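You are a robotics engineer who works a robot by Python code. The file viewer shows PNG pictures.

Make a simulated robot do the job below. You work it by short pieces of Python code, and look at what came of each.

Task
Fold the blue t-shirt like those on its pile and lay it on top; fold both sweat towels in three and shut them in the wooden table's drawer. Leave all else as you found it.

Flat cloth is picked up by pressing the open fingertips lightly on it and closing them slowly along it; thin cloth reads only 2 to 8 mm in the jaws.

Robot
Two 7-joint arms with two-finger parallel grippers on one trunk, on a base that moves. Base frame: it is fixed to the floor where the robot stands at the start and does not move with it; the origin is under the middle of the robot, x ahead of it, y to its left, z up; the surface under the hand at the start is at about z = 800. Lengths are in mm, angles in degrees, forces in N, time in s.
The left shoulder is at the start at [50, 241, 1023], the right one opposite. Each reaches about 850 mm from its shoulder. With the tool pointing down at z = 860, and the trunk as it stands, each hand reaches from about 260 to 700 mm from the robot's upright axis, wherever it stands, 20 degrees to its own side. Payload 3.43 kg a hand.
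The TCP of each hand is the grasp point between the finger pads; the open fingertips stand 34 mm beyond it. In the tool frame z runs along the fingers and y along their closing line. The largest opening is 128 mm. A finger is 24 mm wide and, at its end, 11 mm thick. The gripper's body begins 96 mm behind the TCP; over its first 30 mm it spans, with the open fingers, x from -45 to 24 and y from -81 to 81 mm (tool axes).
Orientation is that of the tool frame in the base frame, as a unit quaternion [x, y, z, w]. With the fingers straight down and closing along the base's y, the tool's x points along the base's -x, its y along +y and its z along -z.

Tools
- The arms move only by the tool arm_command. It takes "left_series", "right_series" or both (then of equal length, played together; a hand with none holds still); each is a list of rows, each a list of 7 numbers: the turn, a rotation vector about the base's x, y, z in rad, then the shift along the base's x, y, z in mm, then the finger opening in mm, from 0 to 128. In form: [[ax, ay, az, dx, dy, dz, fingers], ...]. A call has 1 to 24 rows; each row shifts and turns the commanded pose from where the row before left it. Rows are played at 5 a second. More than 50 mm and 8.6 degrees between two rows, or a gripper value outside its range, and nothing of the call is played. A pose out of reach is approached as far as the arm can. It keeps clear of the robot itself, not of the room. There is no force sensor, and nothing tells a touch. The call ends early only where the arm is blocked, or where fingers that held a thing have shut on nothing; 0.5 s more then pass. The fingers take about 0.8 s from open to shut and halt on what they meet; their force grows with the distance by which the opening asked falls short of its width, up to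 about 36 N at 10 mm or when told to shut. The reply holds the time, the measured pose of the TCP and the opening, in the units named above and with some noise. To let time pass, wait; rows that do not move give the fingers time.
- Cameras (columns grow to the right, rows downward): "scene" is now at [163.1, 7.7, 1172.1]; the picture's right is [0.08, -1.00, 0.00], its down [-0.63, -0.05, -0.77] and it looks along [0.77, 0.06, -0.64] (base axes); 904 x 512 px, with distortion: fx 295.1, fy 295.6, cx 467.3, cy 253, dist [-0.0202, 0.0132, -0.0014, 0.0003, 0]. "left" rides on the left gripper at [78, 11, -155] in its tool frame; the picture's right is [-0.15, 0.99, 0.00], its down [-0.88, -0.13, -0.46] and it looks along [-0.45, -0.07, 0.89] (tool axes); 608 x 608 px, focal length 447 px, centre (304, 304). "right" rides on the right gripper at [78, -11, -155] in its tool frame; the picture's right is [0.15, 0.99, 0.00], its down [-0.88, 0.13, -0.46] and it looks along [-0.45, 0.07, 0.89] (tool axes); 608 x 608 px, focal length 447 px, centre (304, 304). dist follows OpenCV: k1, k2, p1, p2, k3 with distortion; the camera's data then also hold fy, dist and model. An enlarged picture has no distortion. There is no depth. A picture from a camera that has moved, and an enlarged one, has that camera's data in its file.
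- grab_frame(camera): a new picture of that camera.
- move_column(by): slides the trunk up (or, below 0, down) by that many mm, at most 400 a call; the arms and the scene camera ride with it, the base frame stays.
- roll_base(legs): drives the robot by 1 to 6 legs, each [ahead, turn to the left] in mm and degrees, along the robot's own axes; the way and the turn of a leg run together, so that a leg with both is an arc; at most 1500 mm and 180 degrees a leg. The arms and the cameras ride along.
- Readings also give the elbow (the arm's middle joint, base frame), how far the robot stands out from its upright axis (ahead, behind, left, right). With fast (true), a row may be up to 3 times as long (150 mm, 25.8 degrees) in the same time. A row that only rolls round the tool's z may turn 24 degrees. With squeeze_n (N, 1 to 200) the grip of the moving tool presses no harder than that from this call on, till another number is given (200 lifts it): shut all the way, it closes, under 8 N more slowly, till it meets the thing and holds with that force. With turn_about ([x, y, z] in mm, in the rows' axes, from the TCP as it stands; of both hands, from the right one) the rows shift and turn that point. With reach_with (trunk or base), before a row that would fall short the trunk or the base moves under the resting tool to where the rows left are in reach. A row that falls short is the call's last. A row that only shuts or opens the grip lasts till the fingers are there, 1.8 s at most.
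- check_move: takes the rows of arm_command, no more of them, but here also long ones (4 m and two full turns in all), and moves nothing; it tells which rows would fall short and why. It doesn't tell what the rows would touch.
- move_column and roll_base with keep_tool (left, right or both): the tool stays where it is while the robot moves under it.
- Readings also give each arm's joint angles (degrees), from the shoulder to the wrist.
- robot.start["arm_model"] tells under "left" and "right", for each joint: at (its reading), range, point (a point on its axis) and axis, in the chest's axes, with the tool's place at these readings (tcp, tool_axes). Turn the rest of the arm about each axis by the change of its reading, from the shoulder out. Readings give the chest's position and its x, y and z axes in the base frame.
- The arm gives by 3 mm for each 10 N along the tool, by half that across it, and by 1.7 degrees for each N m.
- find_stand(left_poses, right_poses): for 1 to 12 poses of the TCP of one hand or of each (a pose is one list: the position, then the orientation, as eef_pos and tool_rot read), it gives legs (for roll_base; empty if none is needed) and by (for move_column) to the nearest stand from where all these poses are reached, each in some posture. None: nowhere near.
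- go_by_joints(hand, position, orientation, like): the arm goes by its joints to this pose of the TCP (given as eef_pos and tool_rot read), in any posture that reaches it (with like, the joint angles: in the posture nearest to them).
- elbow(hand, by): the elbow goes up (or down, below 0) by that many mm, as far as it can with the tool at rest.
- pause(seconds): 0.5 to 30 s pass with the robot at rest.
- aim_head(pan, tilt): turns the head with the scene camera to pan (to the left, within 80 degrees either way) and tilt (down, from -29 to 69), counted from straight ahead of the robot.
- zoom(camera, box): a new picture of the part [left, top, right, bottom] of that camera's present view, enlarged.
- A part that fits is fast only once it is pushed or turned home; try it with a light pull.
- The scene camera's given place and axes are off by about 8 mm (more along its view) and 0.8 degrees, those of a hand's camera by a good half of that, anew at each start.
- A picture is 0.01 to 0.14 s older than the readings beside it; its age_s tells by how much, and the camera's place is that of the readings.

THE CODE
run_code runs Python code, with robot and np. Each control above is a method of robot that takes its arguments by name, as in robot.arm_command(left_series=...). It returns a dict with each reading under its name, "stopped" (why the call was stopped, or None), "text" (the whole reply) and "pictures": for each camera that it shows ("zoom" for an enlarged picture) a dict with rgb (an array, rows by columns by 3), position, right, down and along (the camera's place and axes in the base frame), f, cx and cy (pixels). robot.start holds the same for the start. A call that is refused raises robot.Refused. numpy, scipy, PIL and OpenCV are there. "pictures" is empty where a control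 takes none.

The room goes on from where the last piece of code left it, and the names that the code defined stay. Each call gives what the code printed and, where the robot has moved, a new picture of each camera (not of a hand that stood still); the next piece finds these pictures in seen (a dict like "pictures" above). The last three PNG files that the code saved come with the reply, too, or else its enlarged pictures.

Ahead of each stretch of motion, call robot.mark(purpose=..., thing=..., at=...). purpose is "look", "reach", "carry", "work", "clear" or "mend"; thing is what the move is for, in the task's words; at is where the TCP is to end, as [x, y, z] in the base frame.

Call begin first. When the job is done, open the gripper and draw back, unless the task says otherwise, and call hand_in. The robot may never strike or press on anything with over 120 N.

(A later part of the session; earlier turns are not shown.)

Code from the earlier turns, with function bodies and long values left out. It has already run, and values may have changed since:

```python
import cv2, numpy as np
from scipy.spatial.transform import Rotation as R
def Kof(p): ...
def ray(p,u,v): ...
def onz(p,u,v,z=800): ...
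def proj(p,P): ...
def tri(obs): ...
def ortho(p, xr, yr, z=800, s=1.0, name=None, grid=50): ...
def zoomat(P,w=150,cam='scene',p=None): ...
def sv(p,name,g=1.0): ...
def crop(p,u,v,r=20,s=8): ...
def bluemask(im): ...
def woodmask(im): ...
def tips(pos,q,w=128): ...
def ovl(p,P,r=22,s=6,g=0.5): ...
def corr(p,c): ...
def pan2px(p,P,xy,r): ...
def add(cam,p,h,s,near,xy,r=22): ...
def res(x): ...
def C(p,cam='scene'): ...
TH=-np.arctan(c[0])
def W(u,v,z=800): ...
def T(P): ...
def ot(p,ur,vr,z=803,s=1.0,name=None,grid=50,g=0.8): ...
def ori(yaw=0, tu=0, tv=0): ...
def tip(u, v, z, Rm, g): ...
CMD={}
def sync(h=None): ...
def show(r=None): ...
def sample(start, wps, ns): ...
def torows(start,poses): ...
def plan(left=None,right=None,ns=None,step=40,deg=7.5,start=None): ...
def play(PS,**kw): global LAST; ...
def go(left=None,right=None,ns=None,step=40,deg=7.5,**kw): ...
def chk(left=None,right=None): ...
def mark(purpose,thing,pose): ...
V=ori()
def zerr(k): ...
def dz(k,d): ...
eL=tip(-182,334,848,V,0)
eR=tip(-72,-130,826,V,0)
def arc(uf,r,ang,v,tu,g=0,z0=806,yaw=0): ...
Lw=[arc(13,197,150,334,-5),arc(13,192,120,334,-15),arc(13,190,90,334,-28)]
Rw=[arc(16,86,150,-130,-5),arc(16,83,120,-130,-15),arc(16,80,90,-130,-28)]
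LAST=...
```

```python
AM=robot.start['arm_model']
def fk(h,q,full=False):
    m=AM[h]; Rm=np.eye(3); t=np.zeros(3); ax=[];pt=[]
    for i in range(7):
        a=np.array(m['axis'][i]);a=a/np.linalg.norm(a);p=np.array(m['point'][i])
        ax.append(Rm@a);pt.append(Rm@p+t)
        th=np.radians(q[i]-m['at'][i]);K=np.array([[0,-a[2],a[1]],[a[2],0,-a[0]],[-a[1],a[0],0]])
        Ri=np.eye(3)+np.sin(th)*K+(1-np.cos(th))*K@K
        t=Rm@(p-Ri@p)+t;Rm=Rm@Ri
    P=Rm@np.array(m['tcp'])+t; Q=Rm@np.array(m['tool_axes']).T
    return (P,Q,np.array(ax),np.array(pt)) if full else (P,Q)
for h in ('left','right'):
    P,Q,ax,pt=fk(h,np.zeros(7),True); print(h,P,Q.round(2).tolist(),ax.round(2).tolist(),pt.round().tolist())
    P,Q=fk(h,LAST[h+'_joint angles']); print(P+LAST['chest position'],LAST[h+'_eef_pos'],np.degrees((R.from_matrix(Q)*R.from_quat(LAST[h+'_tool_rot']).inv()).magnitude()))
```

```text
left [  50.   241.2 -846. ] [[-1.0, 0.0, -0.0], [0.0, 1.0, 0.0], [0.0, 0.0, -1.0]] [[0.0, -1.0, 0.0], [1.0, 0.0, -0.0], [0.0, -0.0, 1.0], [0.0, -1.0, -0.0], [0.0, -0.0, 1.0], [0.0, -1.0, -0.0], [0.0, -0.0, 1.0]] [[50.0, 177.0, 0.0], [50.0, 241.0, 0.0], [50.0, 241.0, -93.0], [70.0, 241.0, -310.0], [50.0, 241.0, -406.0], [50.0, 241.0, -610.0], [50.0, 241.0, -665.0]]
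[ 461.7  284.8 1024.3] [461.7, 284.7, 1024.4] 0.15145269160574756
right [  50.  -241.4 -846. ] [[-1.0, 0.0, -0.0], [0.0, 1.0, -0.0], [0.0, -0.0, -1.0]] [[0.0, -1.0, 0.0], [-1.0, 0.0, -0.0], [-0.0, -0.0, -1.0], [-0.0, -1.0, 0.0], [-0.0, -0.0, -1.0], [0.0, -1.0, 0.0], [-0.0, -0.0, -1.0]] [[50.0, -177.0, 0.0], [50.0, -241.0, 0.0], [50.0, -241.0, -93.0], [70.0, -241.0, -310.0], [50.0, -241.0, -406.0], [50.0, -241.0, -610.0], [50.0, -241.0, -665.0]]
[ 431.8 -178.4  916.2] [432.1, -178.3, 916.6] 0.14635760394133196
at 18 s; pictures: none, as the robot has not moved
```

```python
import warnings; warnings.filterwarnings('ignore')
RG=np.array(AM['left']['range']); Q0=np.diag([-1.,1,-1])
_q4=np.radians(np.linspace(8,150,600)); _w=np.array([20,0,-310.])+R.from_rotvec(np.outer(_q4,[0,-1,0])).apply([-20,0,-300.]); _d=np.linalg.norm(_w,axis=1)
PSI=np.radians(np.arange(0,360,3.))
def iks(h,pose,base):
    # base = (u,v,z,heading in table frame); gives joint sets, margins (deg), elbows (table frame)
    s=1 if h=='left' else -1
    Rb=R.from_rotvec([0,0,TH+np.radians(base[3])]); o=W(base[0],base[1],base[2])
    P=Rb.inv().apply(pose[0]-o); Q=Rb.inv()*pose[1]
    w=P-Q.apply([0,0,236.])-[50,s*241.2,0]; d=np.linalg.norm(w)
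    if d>_d.max() or d<_d.min(): return np.zeros((0,7)),np.zeros(0),np.zeros((0,3)),d
    q4=np.interp(-d,-_d,_q4); R4=R.from_rotvec([0,-q4,0]); w0=np.array([20,0,-310.])+R4.apply([-20,0,-300.])
    a=np.cross(w0,w); Ra=R.from_rotvec(a/np.linalg.norm(a)*np.arctan2(np.linalg.norm(a),w0@w))
    Rs=R.from_rotvec(np.outer(PSI,w/d))*Ra
    e=Rs.as_euler('YXZ',degrees=True); f=((Rs*R4).inv()*Q*R.from_matrix(Q0)).as_euler('ZYZ',degrees=True)
    E=T(Rb.apply(Rs.apply([20,0,-310.])+[50,s*241.2,0])+o)
    out=[];Es=[]
    for e1 in (e,np.c_[e[:,0]+180,180-e[:,1],e[:,2]+180]):
        for f1 in (f,np.c_[f[:,0]+180,-f[:,1],f[:,2]+180]):
            q=np.c_[-e1[:,0],s*e1[:,1],s*e1[:,2],np.full(len(e),np.degrees(q4)),s*f1[:,0],-f1[:,1],s*f1[:,2]]
            out.append((q+180)%360-180);Es.append(E)
    q=np.vstack(out);E=np.vstack(Es); m=np.minimum(q-RG[:,0],RG[:,1]-q).min(1)
    return q,m,E,d
def best(h,pose,base,near=None):
    q,m,E,d=iks(h,pose,base)
    k=(q[:,5]>-20)&(q[:,2]<0)&(q[:,1]<95) if len(q) else []
    if not np.any(k): return -99,None,None,round(d)
    i=np.argmax(np.where(k,m,-999)); return round(m[i]),q[i].round().astype(int).tolist(),E[i].round().astype(int).tolist(),round(d)
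def basenow():
    b=T(LAST['chest position']); return (b[0],b[1],b[2],np.degrees(np.arctan2(LAST['chest axes'][0][1],LAST['chest axes'][0][0])-TH))
print(best('left',CMD['left'],basenow()))
for z in (1023,1100,1160,1220):
    b=(-232,-10,z,0)
    print(z,'apex',best('left',CMD['left'],b)[0],best('right',CMD['right'],b)[0])
    for tu in (-30,-45,-55,-65):
        print('  ',tu,best('left',tip(210,334,820,ori(0,tu),0),b),best('right',tip(98,-130,820,ori(0,tu),0),b))
    for tu in (0,15,25,35):
        print('   far',tu,best('left',tip(495,338,801,ori(0,tu),0),b),best('right',tip(380,-140,801,ori(0,tu),0),b))
```

```text
(0, [135, 20, -146, 56, -33, 115, -171], [-187, 365, 1221], 557)
1023 apex -3 29
   -30 (9, [113, 37, -129, 64, -53, 106, -162], [59, 406, 1111], 538) (27, [115, 27, -118, 97, -42, 88, -123], [79, -375, 1137], 433)
   -45 (-5, [103, 21, -143, 36, -41, 120, -177], [107, 333, 1075], 592) (18, [112, 19, -126, 82, -30, 97, -134], [100, -335, 1123], 486)
   -55 (-99, None, None, 624) (11, [109, 12, -134, 72, -20, 104, -142], [112, -301, 1110], 518)
   -65 (-99, None, None, 651) (2, [105, 4, -145, 61, -10, 113, -150], [121, -263, 1089], 546)
   far 0 (-99, None, None, 687) (26, [100, 12, -103, 47, -75, 89, -146], [122, -294, 1072], 575)
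   far 15 (-99, None, None, 618) (40, [104, 23, -105, 76, -87, 75, -128], [103, -357, 1087], 506)
   far 25 (7, [96, 34, -99, 48, -89, 65, -165], [85, 389, 1047], 573) (44, [102, 29, -103, 89, -102, 71, -116], [93, -384, 1077], 462)
   far 35 (20, [103, 42, -115, 66, -91, 48, -152], [56, 425, 1070], 533) (44, [98, 33, -101, 100, -118, 70, -106], [86, -404, 1058], 422)
1100 apex 2 26
   -30 (12, [99, 40, -117, 64, -64, 103, -160], [66, 416, 1129], 539) (30, [104, 27, -117, 97, -52, 83, -122], [96, -376, 1159], 435)
   -45 (-4, [90, 23, -123, 31, -58, 118, -176], [110, 336, 1087], 599) (22, [101, 18, -125, 80, -38, 92, -135], [114, -334, 1146], 494)
   -55 (-99, None, None, 634) (15, [98, 11, -132, 67, -27, 100, -143], [124, -298, 1130], 531)
   -65 (-99, None, None, 666) (4, [93, 4, -140, 53, -18, 111, -150], [128, -261, 1099], 563)
   far 0 (-99, None, None, 686) (28, [88, 12, -92, 48, -90, 87, -144], [125, -298, 1088], 574)
   far 15 (-99, None, None, 618) (44, [94, 24, -103, 76, -96, 70, -126], [109, -358, 1114], 506)
   far 25 (7, [89, 33, -101, 47, -89, 57, -165], [87, 386, 1091], 576) (46, [91, 29, -101, 89, -112, 68, -114], [99, -384, 1101], 465)
   far 35 (23, [97, 40, -120, 64, -91, 38, -149], [67, 416, 1121], 539) (38, [94, 31, -109, 98, -126, 62, -99], [93, -395, 1111], 429)
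1160 apex 6 26
   -30 (12, [86, 40, -104, 60, -74, 102, -160], [67, 415, 1136], 547) (32, [94, 27, -115, 94, -60, 81, -122], [103, -374, 1171], 445)
   -45 (-2, [81, 14, -146, 14, -39, 115, 174], [116, 293, 1098], 610) (25, [92, 18, -122, 75, -44, 90, -136], [119, -329, 1158], 509)
   -55 (-99, None, None, 649) (16, [89, 10, -130, 60, -34, 99, -145], [126, -290, 1140], 548)
   -65 (-99, None, None, 683) (4, [83, 0, -143, 42, -20, 111, -155], [124, -240, 1109], 584)
   far 0 (-99, None, None, 691) (26, [83, 11, -96, 44, -90, 80, -146], [124, -289, 1121], 580)
   far 15 (-99, None, None, 624) (46, [85, 23, -101, 73, -103, 68, -125], [110, -353, 1131], 514)
   far 25 (5, [82, 31, -100, 42, -90, 51, -167], [91, 373, 1119], 584) (45, [84, 28, -102, 85, -118, 63, -112], [100, -378, 1126], 475)
   far 35 (24, [90, 37, -122, 59, -92, 31, -148], [77, 403, 1152], 550) (32, [88, 29, -113, 94, -132, 58, -95], [98, -384, 1144], 444)
1220 apex 12 28
   -30 (9, [70, 37, -84, 54, -90, 104, -163], [63, 401, 1133], 562) (35, [84, 26, -112, 89, -68, 80, -123], [103, -369, 1182], 463)
   -45 (-99, None, None, 628) (25, [82, 16, -119, 68, -51, 90, -138], [117, -319, 1169], 529)
   -55 (-99, None, None, 668) (16, [80, 6, -130, 49, -37, 99, -149], [120, -271, 1151], 571)
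   -65 (-99, None, None, 705) (-3, [68, -8, -149, 16, -20, 118, -163], [96, -200, 1091], 610)
   far 0 (-99, None, None, 701) (22, [78, 7, -99, 36, -89, 74, -150], [121, -269, 1152], 592)
   far 15 (-99, None, None, 636) (44, [75, 21, -95, 68, -112, 66, -127], [104, -344, 1141], 529)
   far 25 (0, [58, 13, -9, 31, -163, 63, 172], [84, 298, 1075], 599) (41, [79, 25, -106, 80, -122, 57, -111], [101, -364, 1159], 493)
   far 35 (21, [82, 33, -120, 51, -91, 26, -151], [83, 385, 1171], 568) (27, [84, 25, -119, 88, -137, 51, -88], [105, -364, 1182], 466)
at 18 s; pictures: none, as the robot has not moved
```

```python
mark('work','blue t-shirt',CMD['left'])
LAST=robot.move_column(by=120,keep_tool='both'); show()
LAST=robot.roll_base(legs=[[185,-6.3]],keep_tool='both'); show(); print(LAST['text'])
```

```text
left tip [ -5.2 333.9 992.5] err [-0.4 -0.  -1.2] rot err 0.2 w 4.3 j [129, 25, -147, 70, -36, 98, -167] elb [-175.  389. 1307.]
right tip [  15.8 -130.2  884.8] err [ 0.1 -0.8 -1.8] rot err 0.1 w 5.0 j [107, 28, -122, 80, -49, 90, -134] elb [ -57. -336. 1214.]
t 20.9 base [-417.4    0.  1140.8] hdg 6.3 stands [620.0, 280.0, 430.0, 450.0] stopped None
left tip [ -6.  333.8 993.9] err [-1.2 -0.1  0.2] rot err 0.1 w 4.3 j [157, 66, -148, 124, -49, 102, -135] elb [-116.  530. 1264.]
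right tip [  15.6 -129.6  885.4] err [ 0.   0.  -1.2] rot err 0.5 w 5.0 j [114, 35, -121, 120, -52, 75, -112] elb [  63. -393. 1241.]
t 25.6 base [-233.5   10.3 1142.8] hdg 0.2 stands [430.0, 280.0, 590.0, 470.0] stopped None
t: 25.6
left_eef_pos: [460.5, 284.7, 1024.6]
left_tool_rot: [0.054, 0.974, 0.012, -0.221]
left_gripper_width: 4.3
left_joint angles: [157.4, 65.5, -147.8, 124.3, -49.2, 101.8, -134.9]
left_elbow: [358.0, 493.0, 1263.9]
right_eef_pos: [432.1, -178.3, 915.4]
right_tool_rot: [0.051, 0.969, 0.012, -0.242]
right_gripper_width: 5.0
right_joint angles: [114.1, 35.0, -121.1, 119.6, -51.9, 75.1, -112.5]
right_elbow: [434.0, -444.0, 1241.0]
trunk travel left (down, up): [-314.0, 87.0]
robot x, y, heading: [183.7, -8.9, -6.3]
stands out: [430.0, 280.0, 590.0, 470.0]
chest position: [184.0, -10.1, 1142.8]
chest axes: [[0.9942, -0.1077, -0.0001], [0.1077, 0.9942, 0.0], [0.0001, 0.0, 1.0]]
head pan, tilt: [4.1, 41.9]
at 26 s; pictures: scene
```

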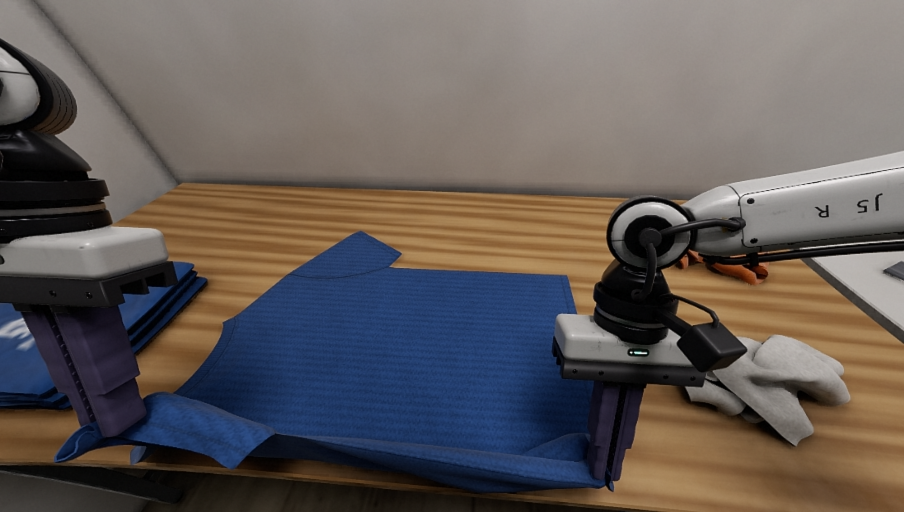

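```python
def scene(): return C(robot.grab_frame(camera='scene')['pictures']['scene'])
def hand(h): return C(robot.grab_frame(camera=h)['pictures'][h],h)
ot(scene(),(-100,800),(-300,700),803,1.0,'a.png')
def ok(left=None,right=None):
    a={k+'_series':torows(CMD[k],w) for k,w in (('left',left),('right',right)) if w}
    r=robot.check_move(**a); g='every row is in reach' in r['text']
    if not g: print('CHECK:',r['text'])
    return g
Lw=[arc(13,190,62,334,-32),arc(13,194,30,334,-35),tip(209,334,822,ori(0,-35),0)]
Rw=[arc(16,81,65,-131,-38),arc(16,84,35,-132,-48),tip(100,-132,824,ori(0,-55),0)]
print(ok(Lw,Rw))
```

```text
True
at 26 s; pictures: scene, a.png
```

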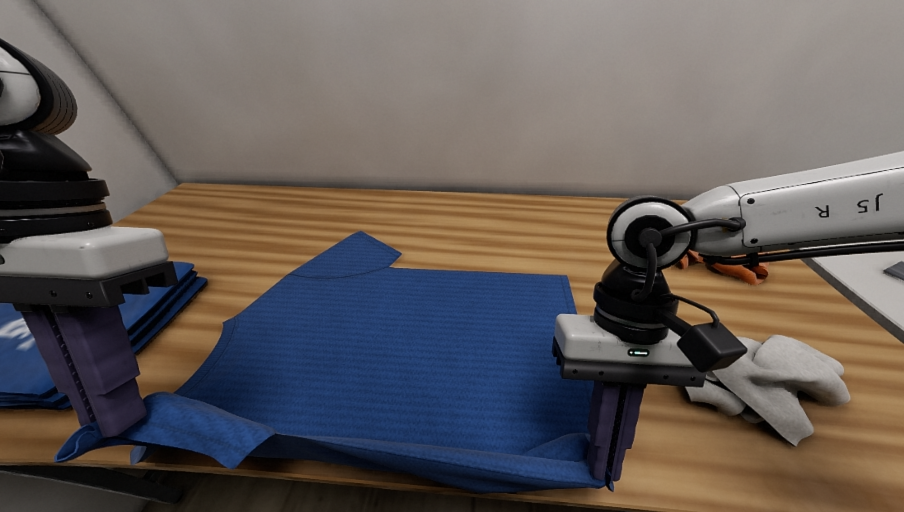

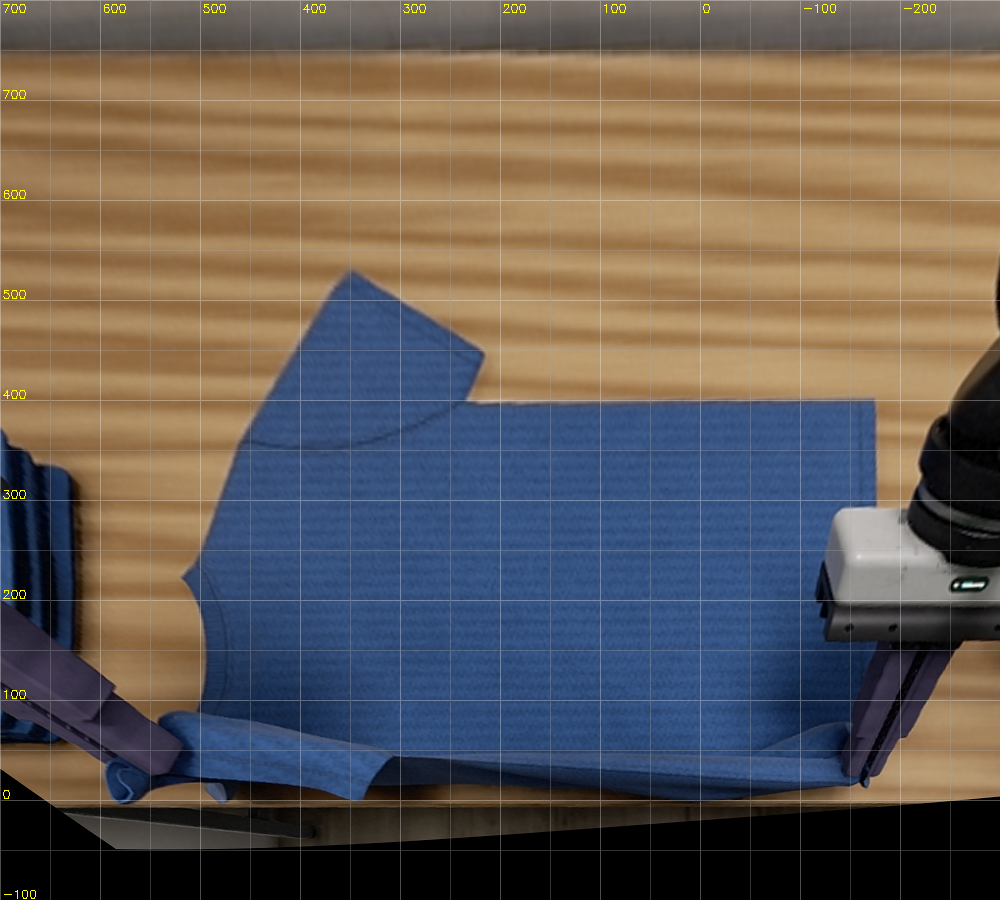

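```python
mark('work','blue t-shirt',Lw[-1])
go(Lw,Rw,ns=[4,4,4])
p=scene(); ot(p,(-100,600),(-300,700),806,1.0,'a.png')
sv(zoomat(W(100,-100,810),260),'b.png',0.7); sv(zoomat(W(130,330,810),300),'c.png',0.7)
```

```text
left tip [207.6 334.  822.8] err [-1.4 -0.1  0.7] rot err 0.3 w 4.3 j [95, 31, -125, 54, -56, 101, -165] elb [  91.  397. 1154.]
right tip [ 100.3 -132.   822. ] err [ 0.3  0.1 -2. ] rot err 0.4 w 5.0 j [88, 16, -121, 63, -41, 104, -142] elb [ 119. -301. 1120.]
t 29.9 base [-233.6   10.2 1142.9] hdg 0.2 stands [650.0, 280.0, 460.0, 390.0] stopped None
at 30 s; pictures: scene, right, left, a.png, b.png, c.png
```

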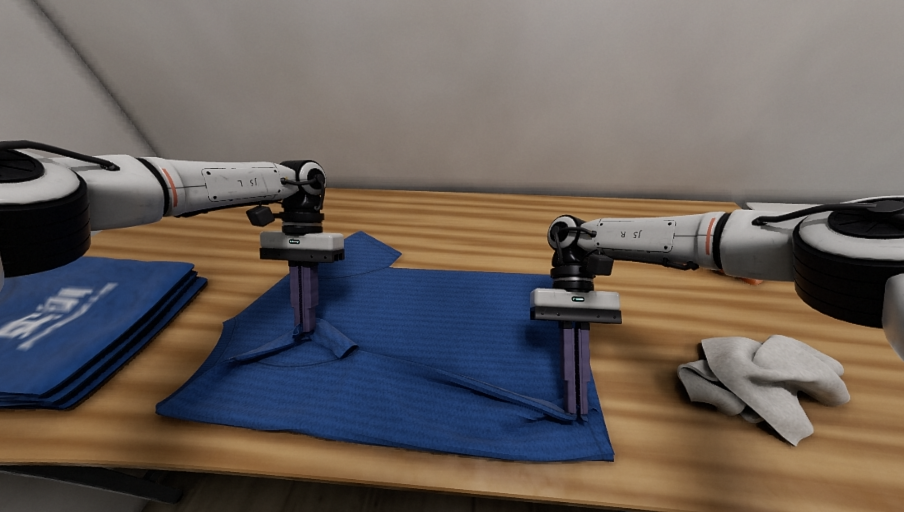

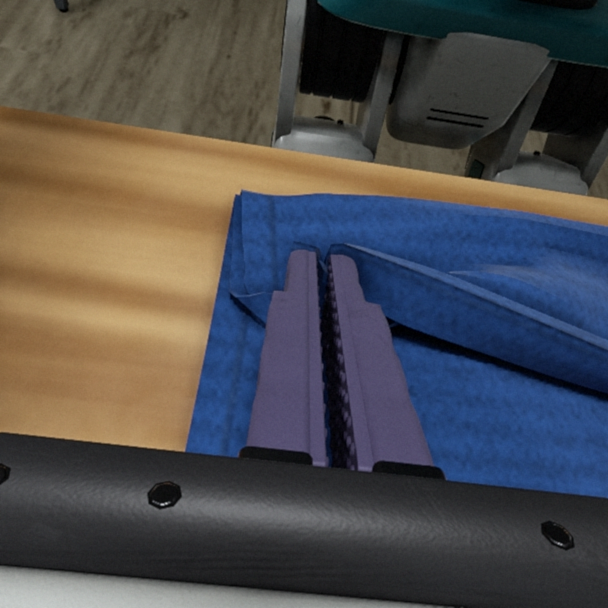

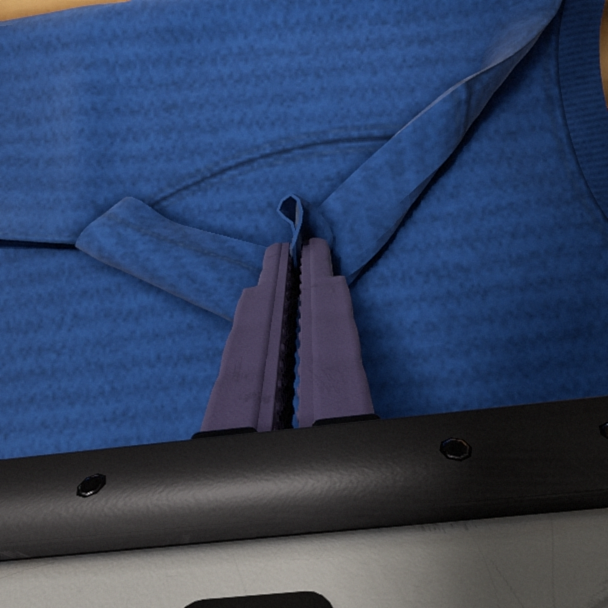

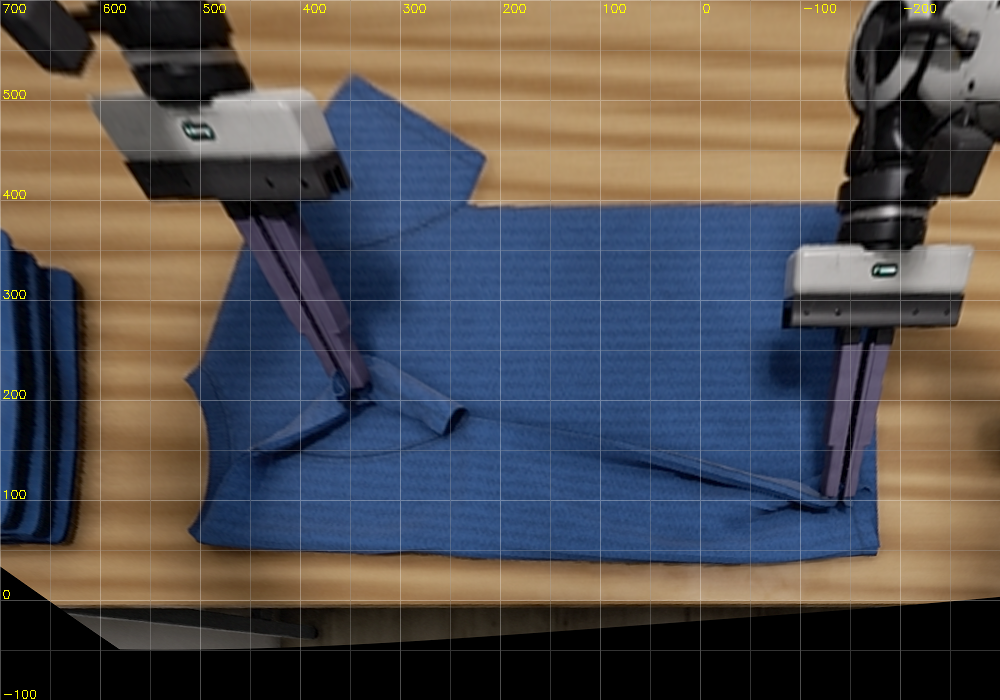

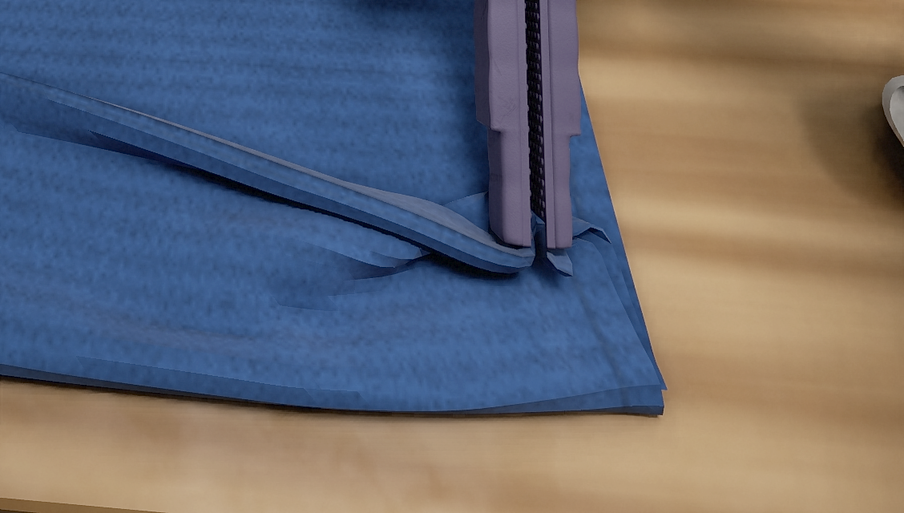

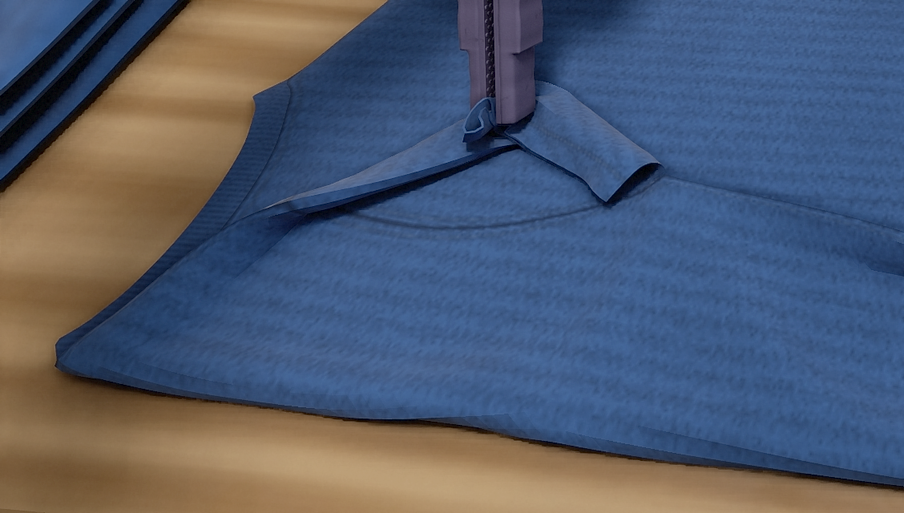

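```python
Lw=[tip(140,334,900,ori(0,-33),0),tip(60,334,965,ori(0,-28),0),tip(0,334,982,ori(0,-25),0),tip(65,334,935,ori(0,-33),0),tip(118,334,875,ori(0,-40),0),tip(146,334,823,ori(0,-43),0)]
Rw=[tip(72,-133,852,ori(0,-50),0),tip(32,-134,873,ori(0,-45),0),tip(-5,-135,876,ori(0,-42),0),tip(18,-135,862,ori(0,-52),0),tip(38,-135,843,ori(0,-60),0),tip(48,-135,826,ori(0,-65),0)]
if ok(Lw,Rw):
    mark('mend','blue t-shirt',Lw[-1])
    go(Lw,Rw,ns=[3,3,3,3,3,3])
    p=scene(); ot(p,(-100,600),(-300,700),806,1.0,'a.png')
    sv(zoomat(W(60,-100,810),260),'b.png',0.7); sv(zoomat(W(100,330,810),300),'c.png',0.7)
```

```text
left tip [144.3 333.6 823.3] err [-1.6 -0.5  0.2] rot err 0.3 w 4.3 j [96, 36, -127, 66, -54, 102, -159] elb [  76.  420. 1157.]
right tip [  48.8 -135.3  824.4] err [ 0.7 -0.2 -1.4] rot err 0.5 w 5.0 j [85, 18, -124, 69, -36, 104, -140] elb [ 115. -310. 1107.]
t 34.0 base [-233.8   10.1 1143.6] hdg 0.2 stands [620.0, 280.0, 480.0, 400.0] stopped None
at 34 s; pictures: scene, right, left, a.png, b.png, c.png
```

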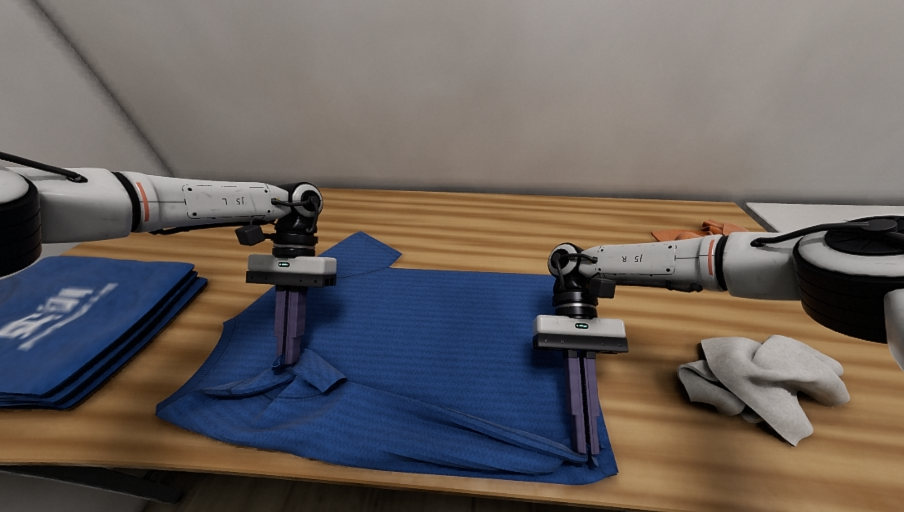

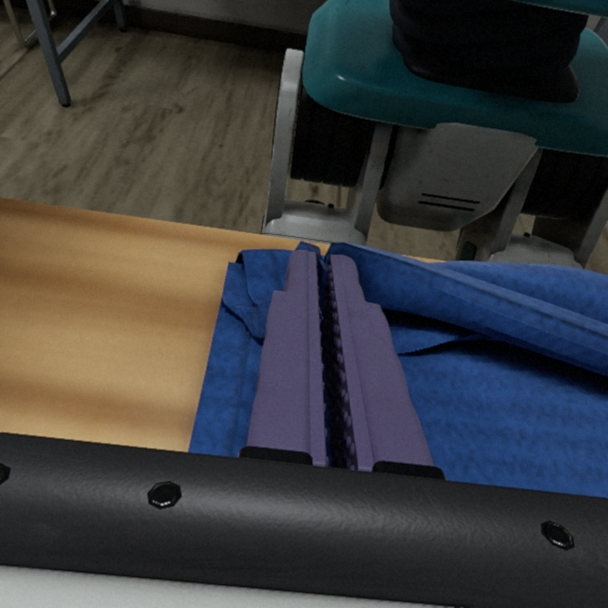

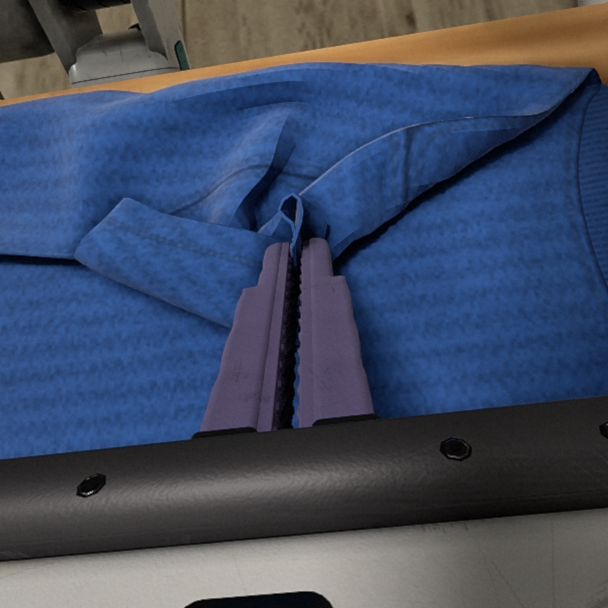

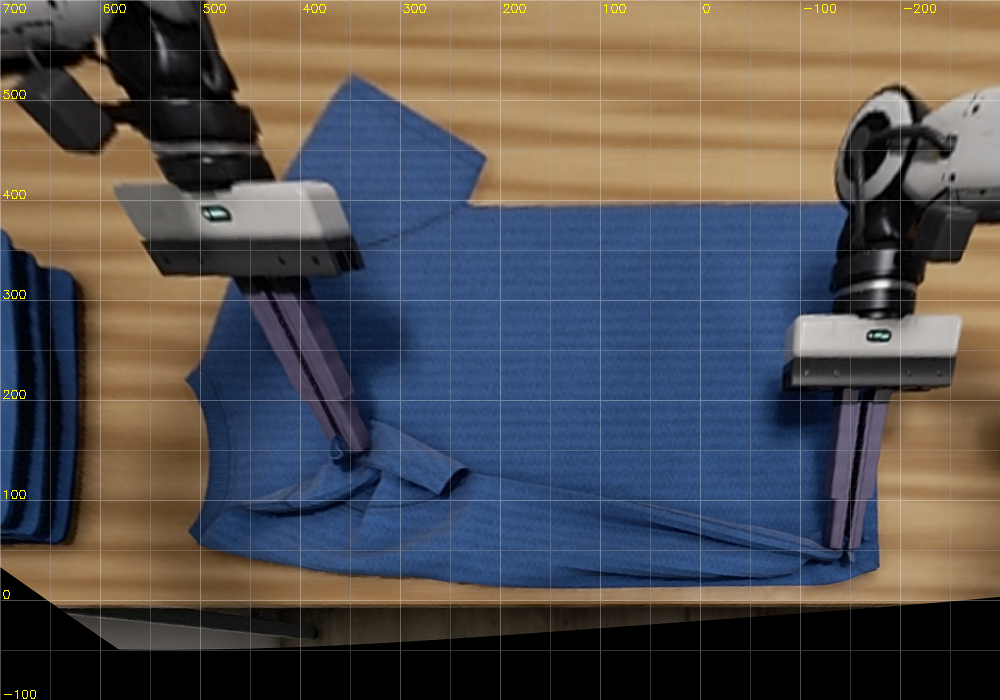

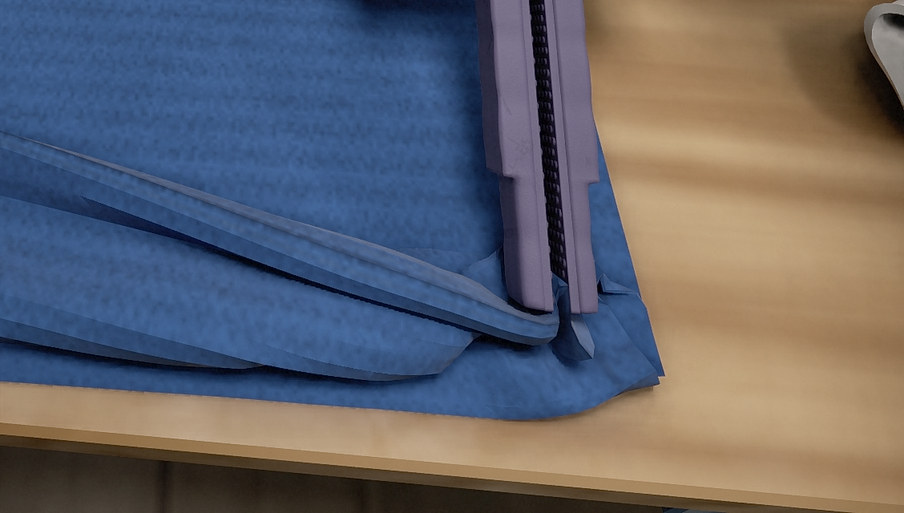

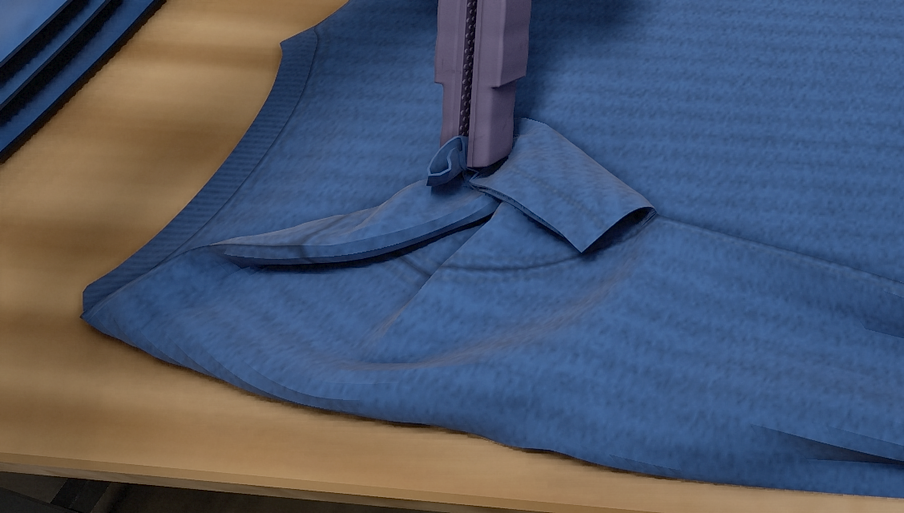

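```python
oL=ori(0,-41);oR=ori(0,-63)
Lw=[tip(168,336,826,oL,0),tip(170,336,826,oL,45),tip(205,336,865,ori(0,-30),50)]
Rw=[tip(70,-139,828,oR,0),tip(72,-139,828,oR,45),tip(110,-139,865,ori(0,-48),50)]
if ok(Lw,Rw):
    mark('work','blue t-shirt',Lw[0]); go(Lw[:1],Rw[:1],ns=[2])
    mark('clear','blue t-shirt',Lw[-1]); go(Lw[1:],Rw[1:],ns=[3,3])
    p=scene(); ot(p,(-100,600),(-300,700),806,1.0,'a.png')
    sv(zoomat(W(60,-100,810),260),'b.png',0.7); sv(zoomat(W(100,330,810),300),'c.png',0.7)
```

```text
left tip [166.2 335.9 826.7] err [-1.6 -0.2  0.5] rot err 0.4 w 4.3 j [95, 34, -126, 60, -55, 103, -162] elb [  82.  411. 1155.]
right tip [  71.1 -139.2  826.1] err [ 1.1  0.  -1.8] rot err 0.7 w 5.0 j [85, 17, -123, 64, -37, 107, -142] elb [ 117. -304. 1107.]
t 34.9 base [-233.5   10.2 1143.5] hdg 0.2 stands [630.0, 280.0, 470.0, 390.0] stopped None
left tip [203.4 335.9 865.7] err [-1.4 -0.1  0.6] rot err 0.4 w 48.2 j [103, 37, -124, 66, -58, 100, -159] elb [  68.  426. 1189.]
right tip [ 110.3 -139.   863.7] err [ 0.3  0.2 -1.4] rot err 0.5 w 50.8 j [97, 21, -122, 74, -41, 100, -138] elb [ 112. -325. 1169.]
t 42.2 base [-233.6   10.2 1142.4] hdg 0.2 stands [630.0, 280.0, 490.0, 410.0] stopped None
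at 42 s; pictures: scene, right, left, a.png, b.png, c.png
```

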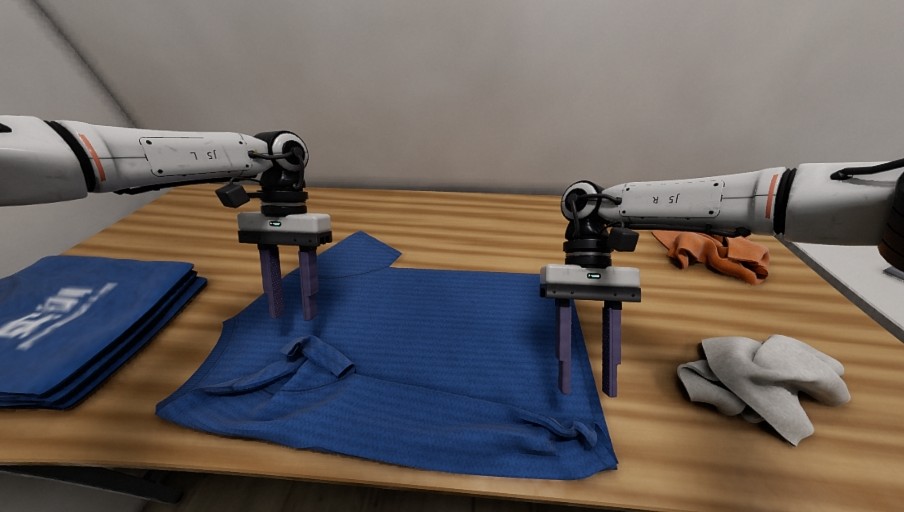

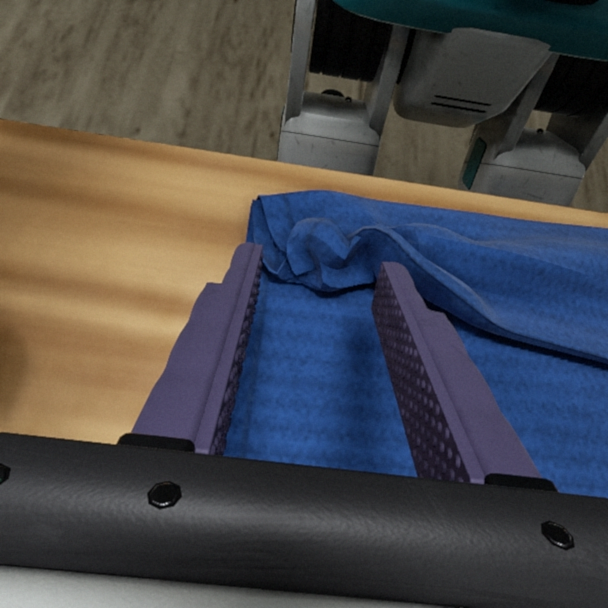

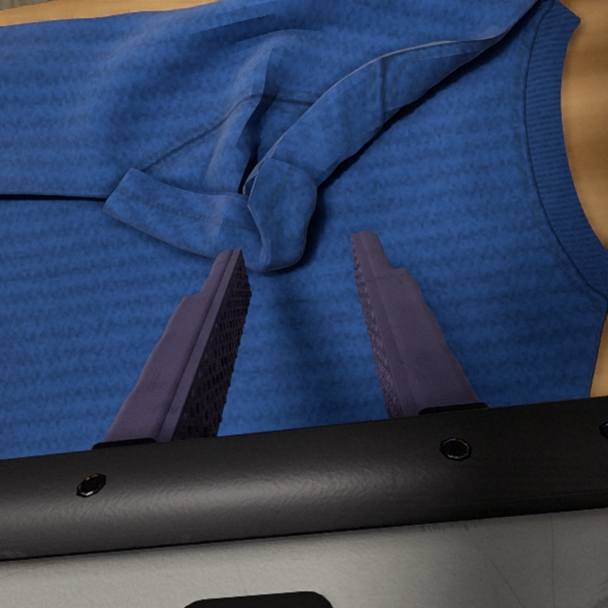

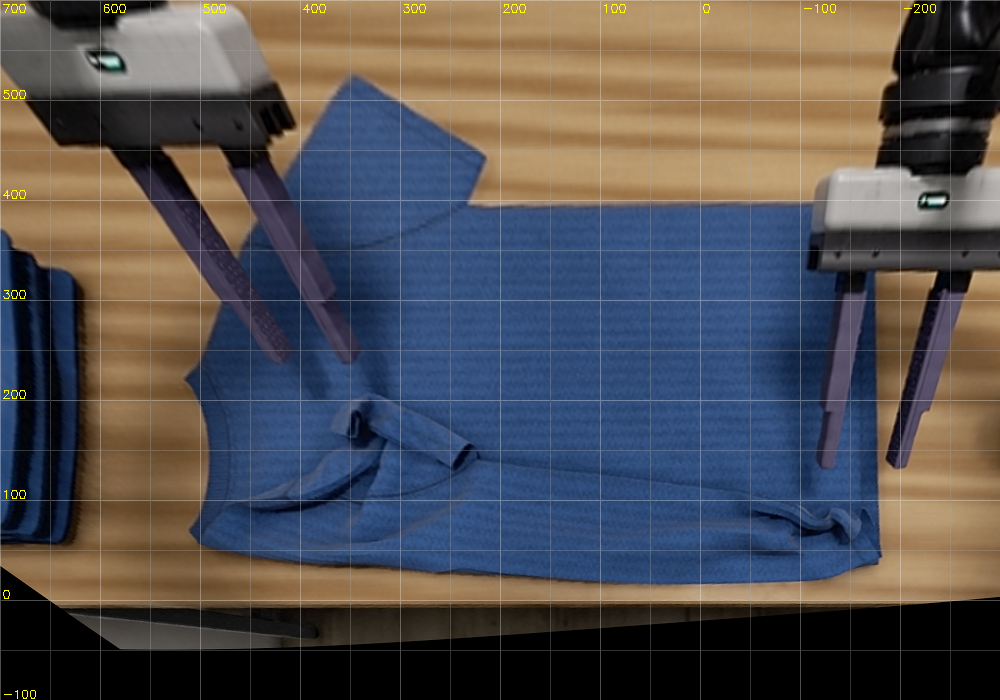

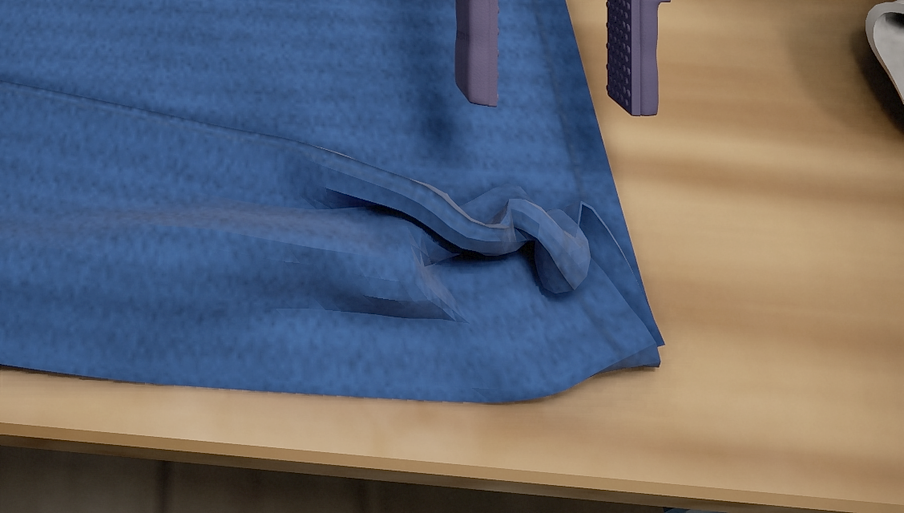

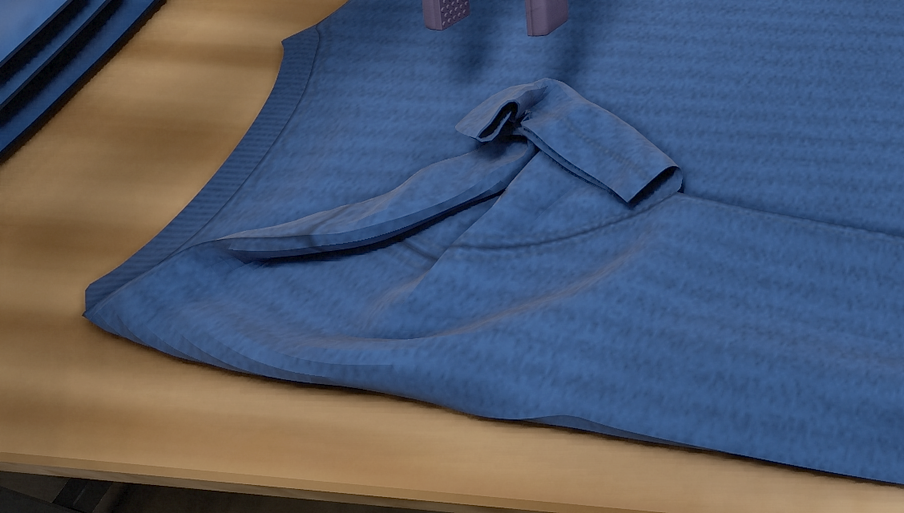

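```python
sc=scene(); hl=hand('left'); hr=hand('right')
Za=C(zoomat(W(70,-120,812),150)); Zb=C(zoomat(W(160,320,812),150))
Zr=C(robot.zoom(camera='right',box=[230,170,450,390])['pictures']['zoom'],'right')
Zl=C(robot.zoom(camera='left',box=[90,60,390,360])['pictures']['zoom'],'left')
sv(Za,'a.png',0.6); sv(Zb,'b.png',0.6); sv(np.hstack([Zr['rgb'],Zl['rgb']]),'c.png',0.6)
print({k:v for k,v in Za.items() if k!='rgb'})
```

```text
{'position': array([ 340.1,  -24.2, 1284.5]), 'right': array([-0., -1., -0.]), 'down': array([-0.7,  0. , -0.7]), 'along': array([ 0.7, -0. , -0.7]), 'f': 1750.0, 'cx': -168.2, 'cy': -858.2, 'age_s': 0.087}
at 42 s; pictures: a.png, b.png, c.png
```

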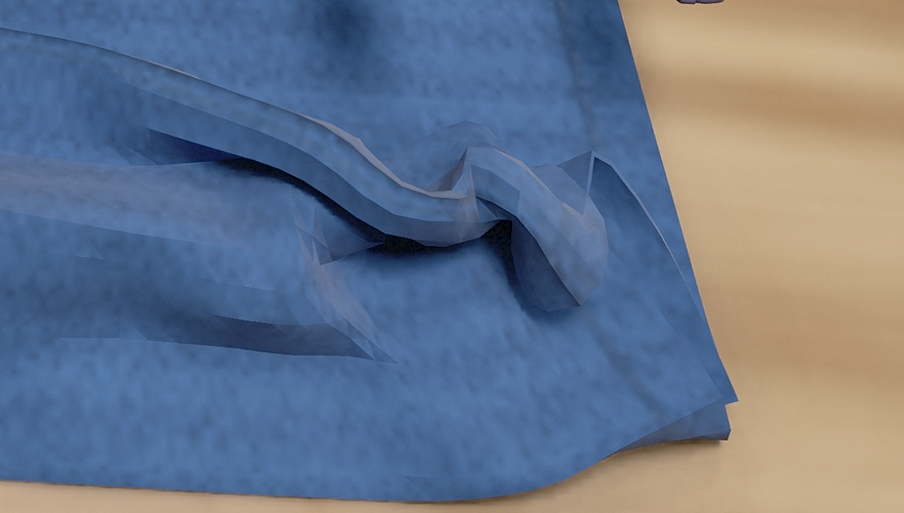

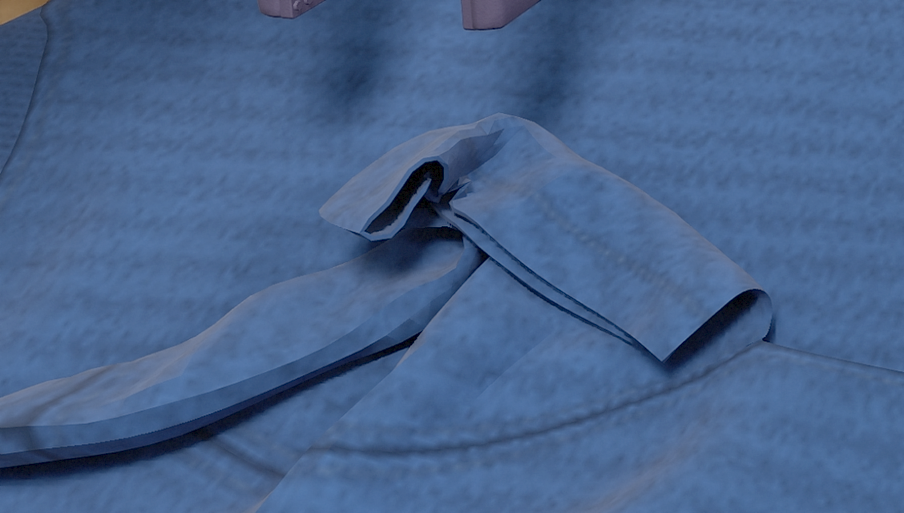

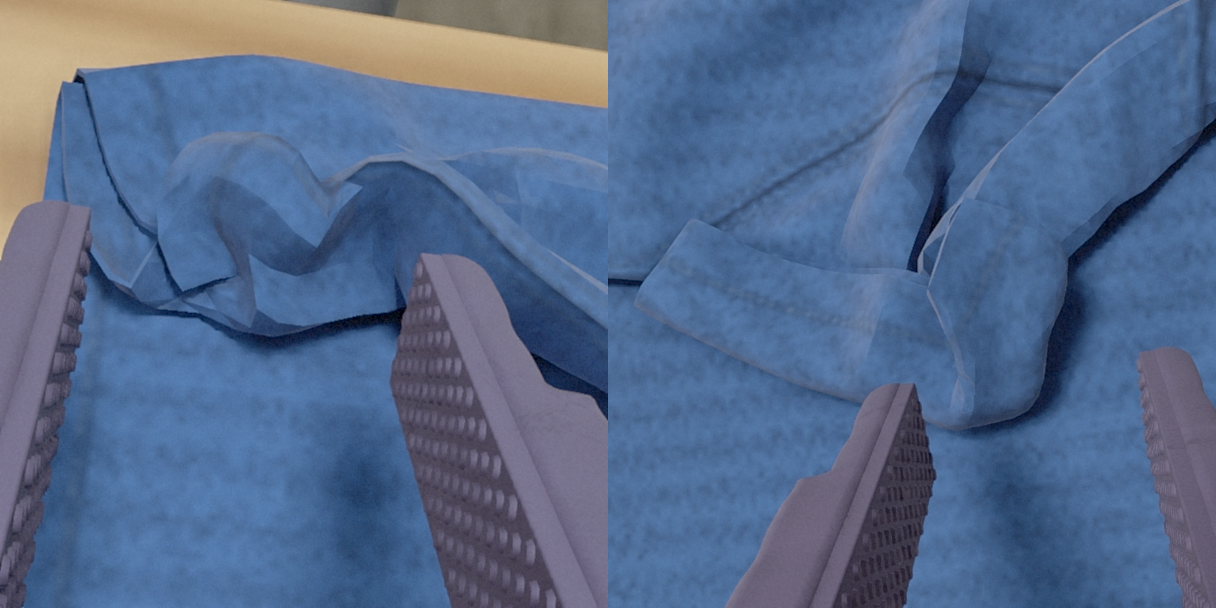

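```python
print(Zr['rgb'].shape)
for nm,o in (('hem tip',[(Za,580,305),(Zr,240,133)]),('hem peak',[(Za,467,147),(Zr,320,247)]),('hem b',[(Za,593,151),(Zr,157,237)]),('foldcorner',[(Za,738,401),(Zr,77,70)]),('edge',[(Za,430,246),(Zr,380,157)]),
  ('sleeve tip',[(Zb,319,211),(Zl,357,197)]),('loop',[(Zb,432,158),(Zl,322,288)]),('lower',[(Zb,665,362),(Zl,87,218)]),('lower crease',[(Zb,762,290),(Zl,28,300)]),('crease top',[(Zb,500,114),(Zl,352,412)])):
    X,rr=tri(o); print(nm,T(X),rr)
```

```text
(608, 608, 3)
hem tip [  54.9 -142.2  824.7] [2.6 2.6]
hem peak [  82.9 -123.1  831.7] [0.4 0.4]
hem b [  84.8 -153.8  829.4] [0.1 0.1]
foldcorner [  40.6 -176.7  816. ] [1.4 1.4]
edge [  61.2 -111.7  831.1] [0.5 0.5]
sleeve tip [146.3 328.6 856.4] [3.7 3.7]
loop [166.6 314.4 848.6] [0.9 0.9]
lower [127.7 242.7 817. ] [0.6 0.6]
lower crease [149.2 223.3 818. ] [0.6 0.6]
crease top [194.2 315.4 827.9] [1.5 1.5]
at 42 s; pictures: none, as the robot has not moved
```

```python
Lw=[tip(140,325,880,ori(0,-8),32),tip(92,316,850,ori(0,8),24),tip(92,316,813,ori(0,12),24),tip(215,316,811,ori(0,10),50)]
Rw=[tip(65,-125,865,ori(0,-25),40),tip(36,-120,842,ori(0,-8),30),tip(36,-120,813,ori(0,0),30),tip(105,-128,811,ori(0,0),42)]
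if ok(Lw,Rw):
    mark('mend','blue t-shirt',Lw[-1]); go(Lw,Rw,ns=[3,3,2,7])
    p=scene(); ot(p,(-100,600),(-300,700),806,1.0,'a.png')
    sv(zoomat(W(80,-110,810),200),'b.png',0.7); sv(zoomat(W(170,320,810),240),'c.png',0.7)
```

```text
left tip [213.6 315.5 811.4] err [-1.4 -0.4  0.4] rot err 0.0 w 50.2 j [105, 63, -120, 115, -100, 66, -127] elb [ -32.  521. 1172.]
right tip [ 105.7 -128.6  809.3] err [ 0.6 -0.4 -1.7] rot err 0.6 w 42.9 j [111, 33, -126, 126, -90, 61, -93] elb [  72. -387. 1226.]
t 46.4 base [-233.5   10.3 1142.4] hdg 0.2 stands [470.0, 280.0, 580.0, 470.0] stopped None
at 46 s; pictures: scene, right, left, a.png, b.png, c.png
```

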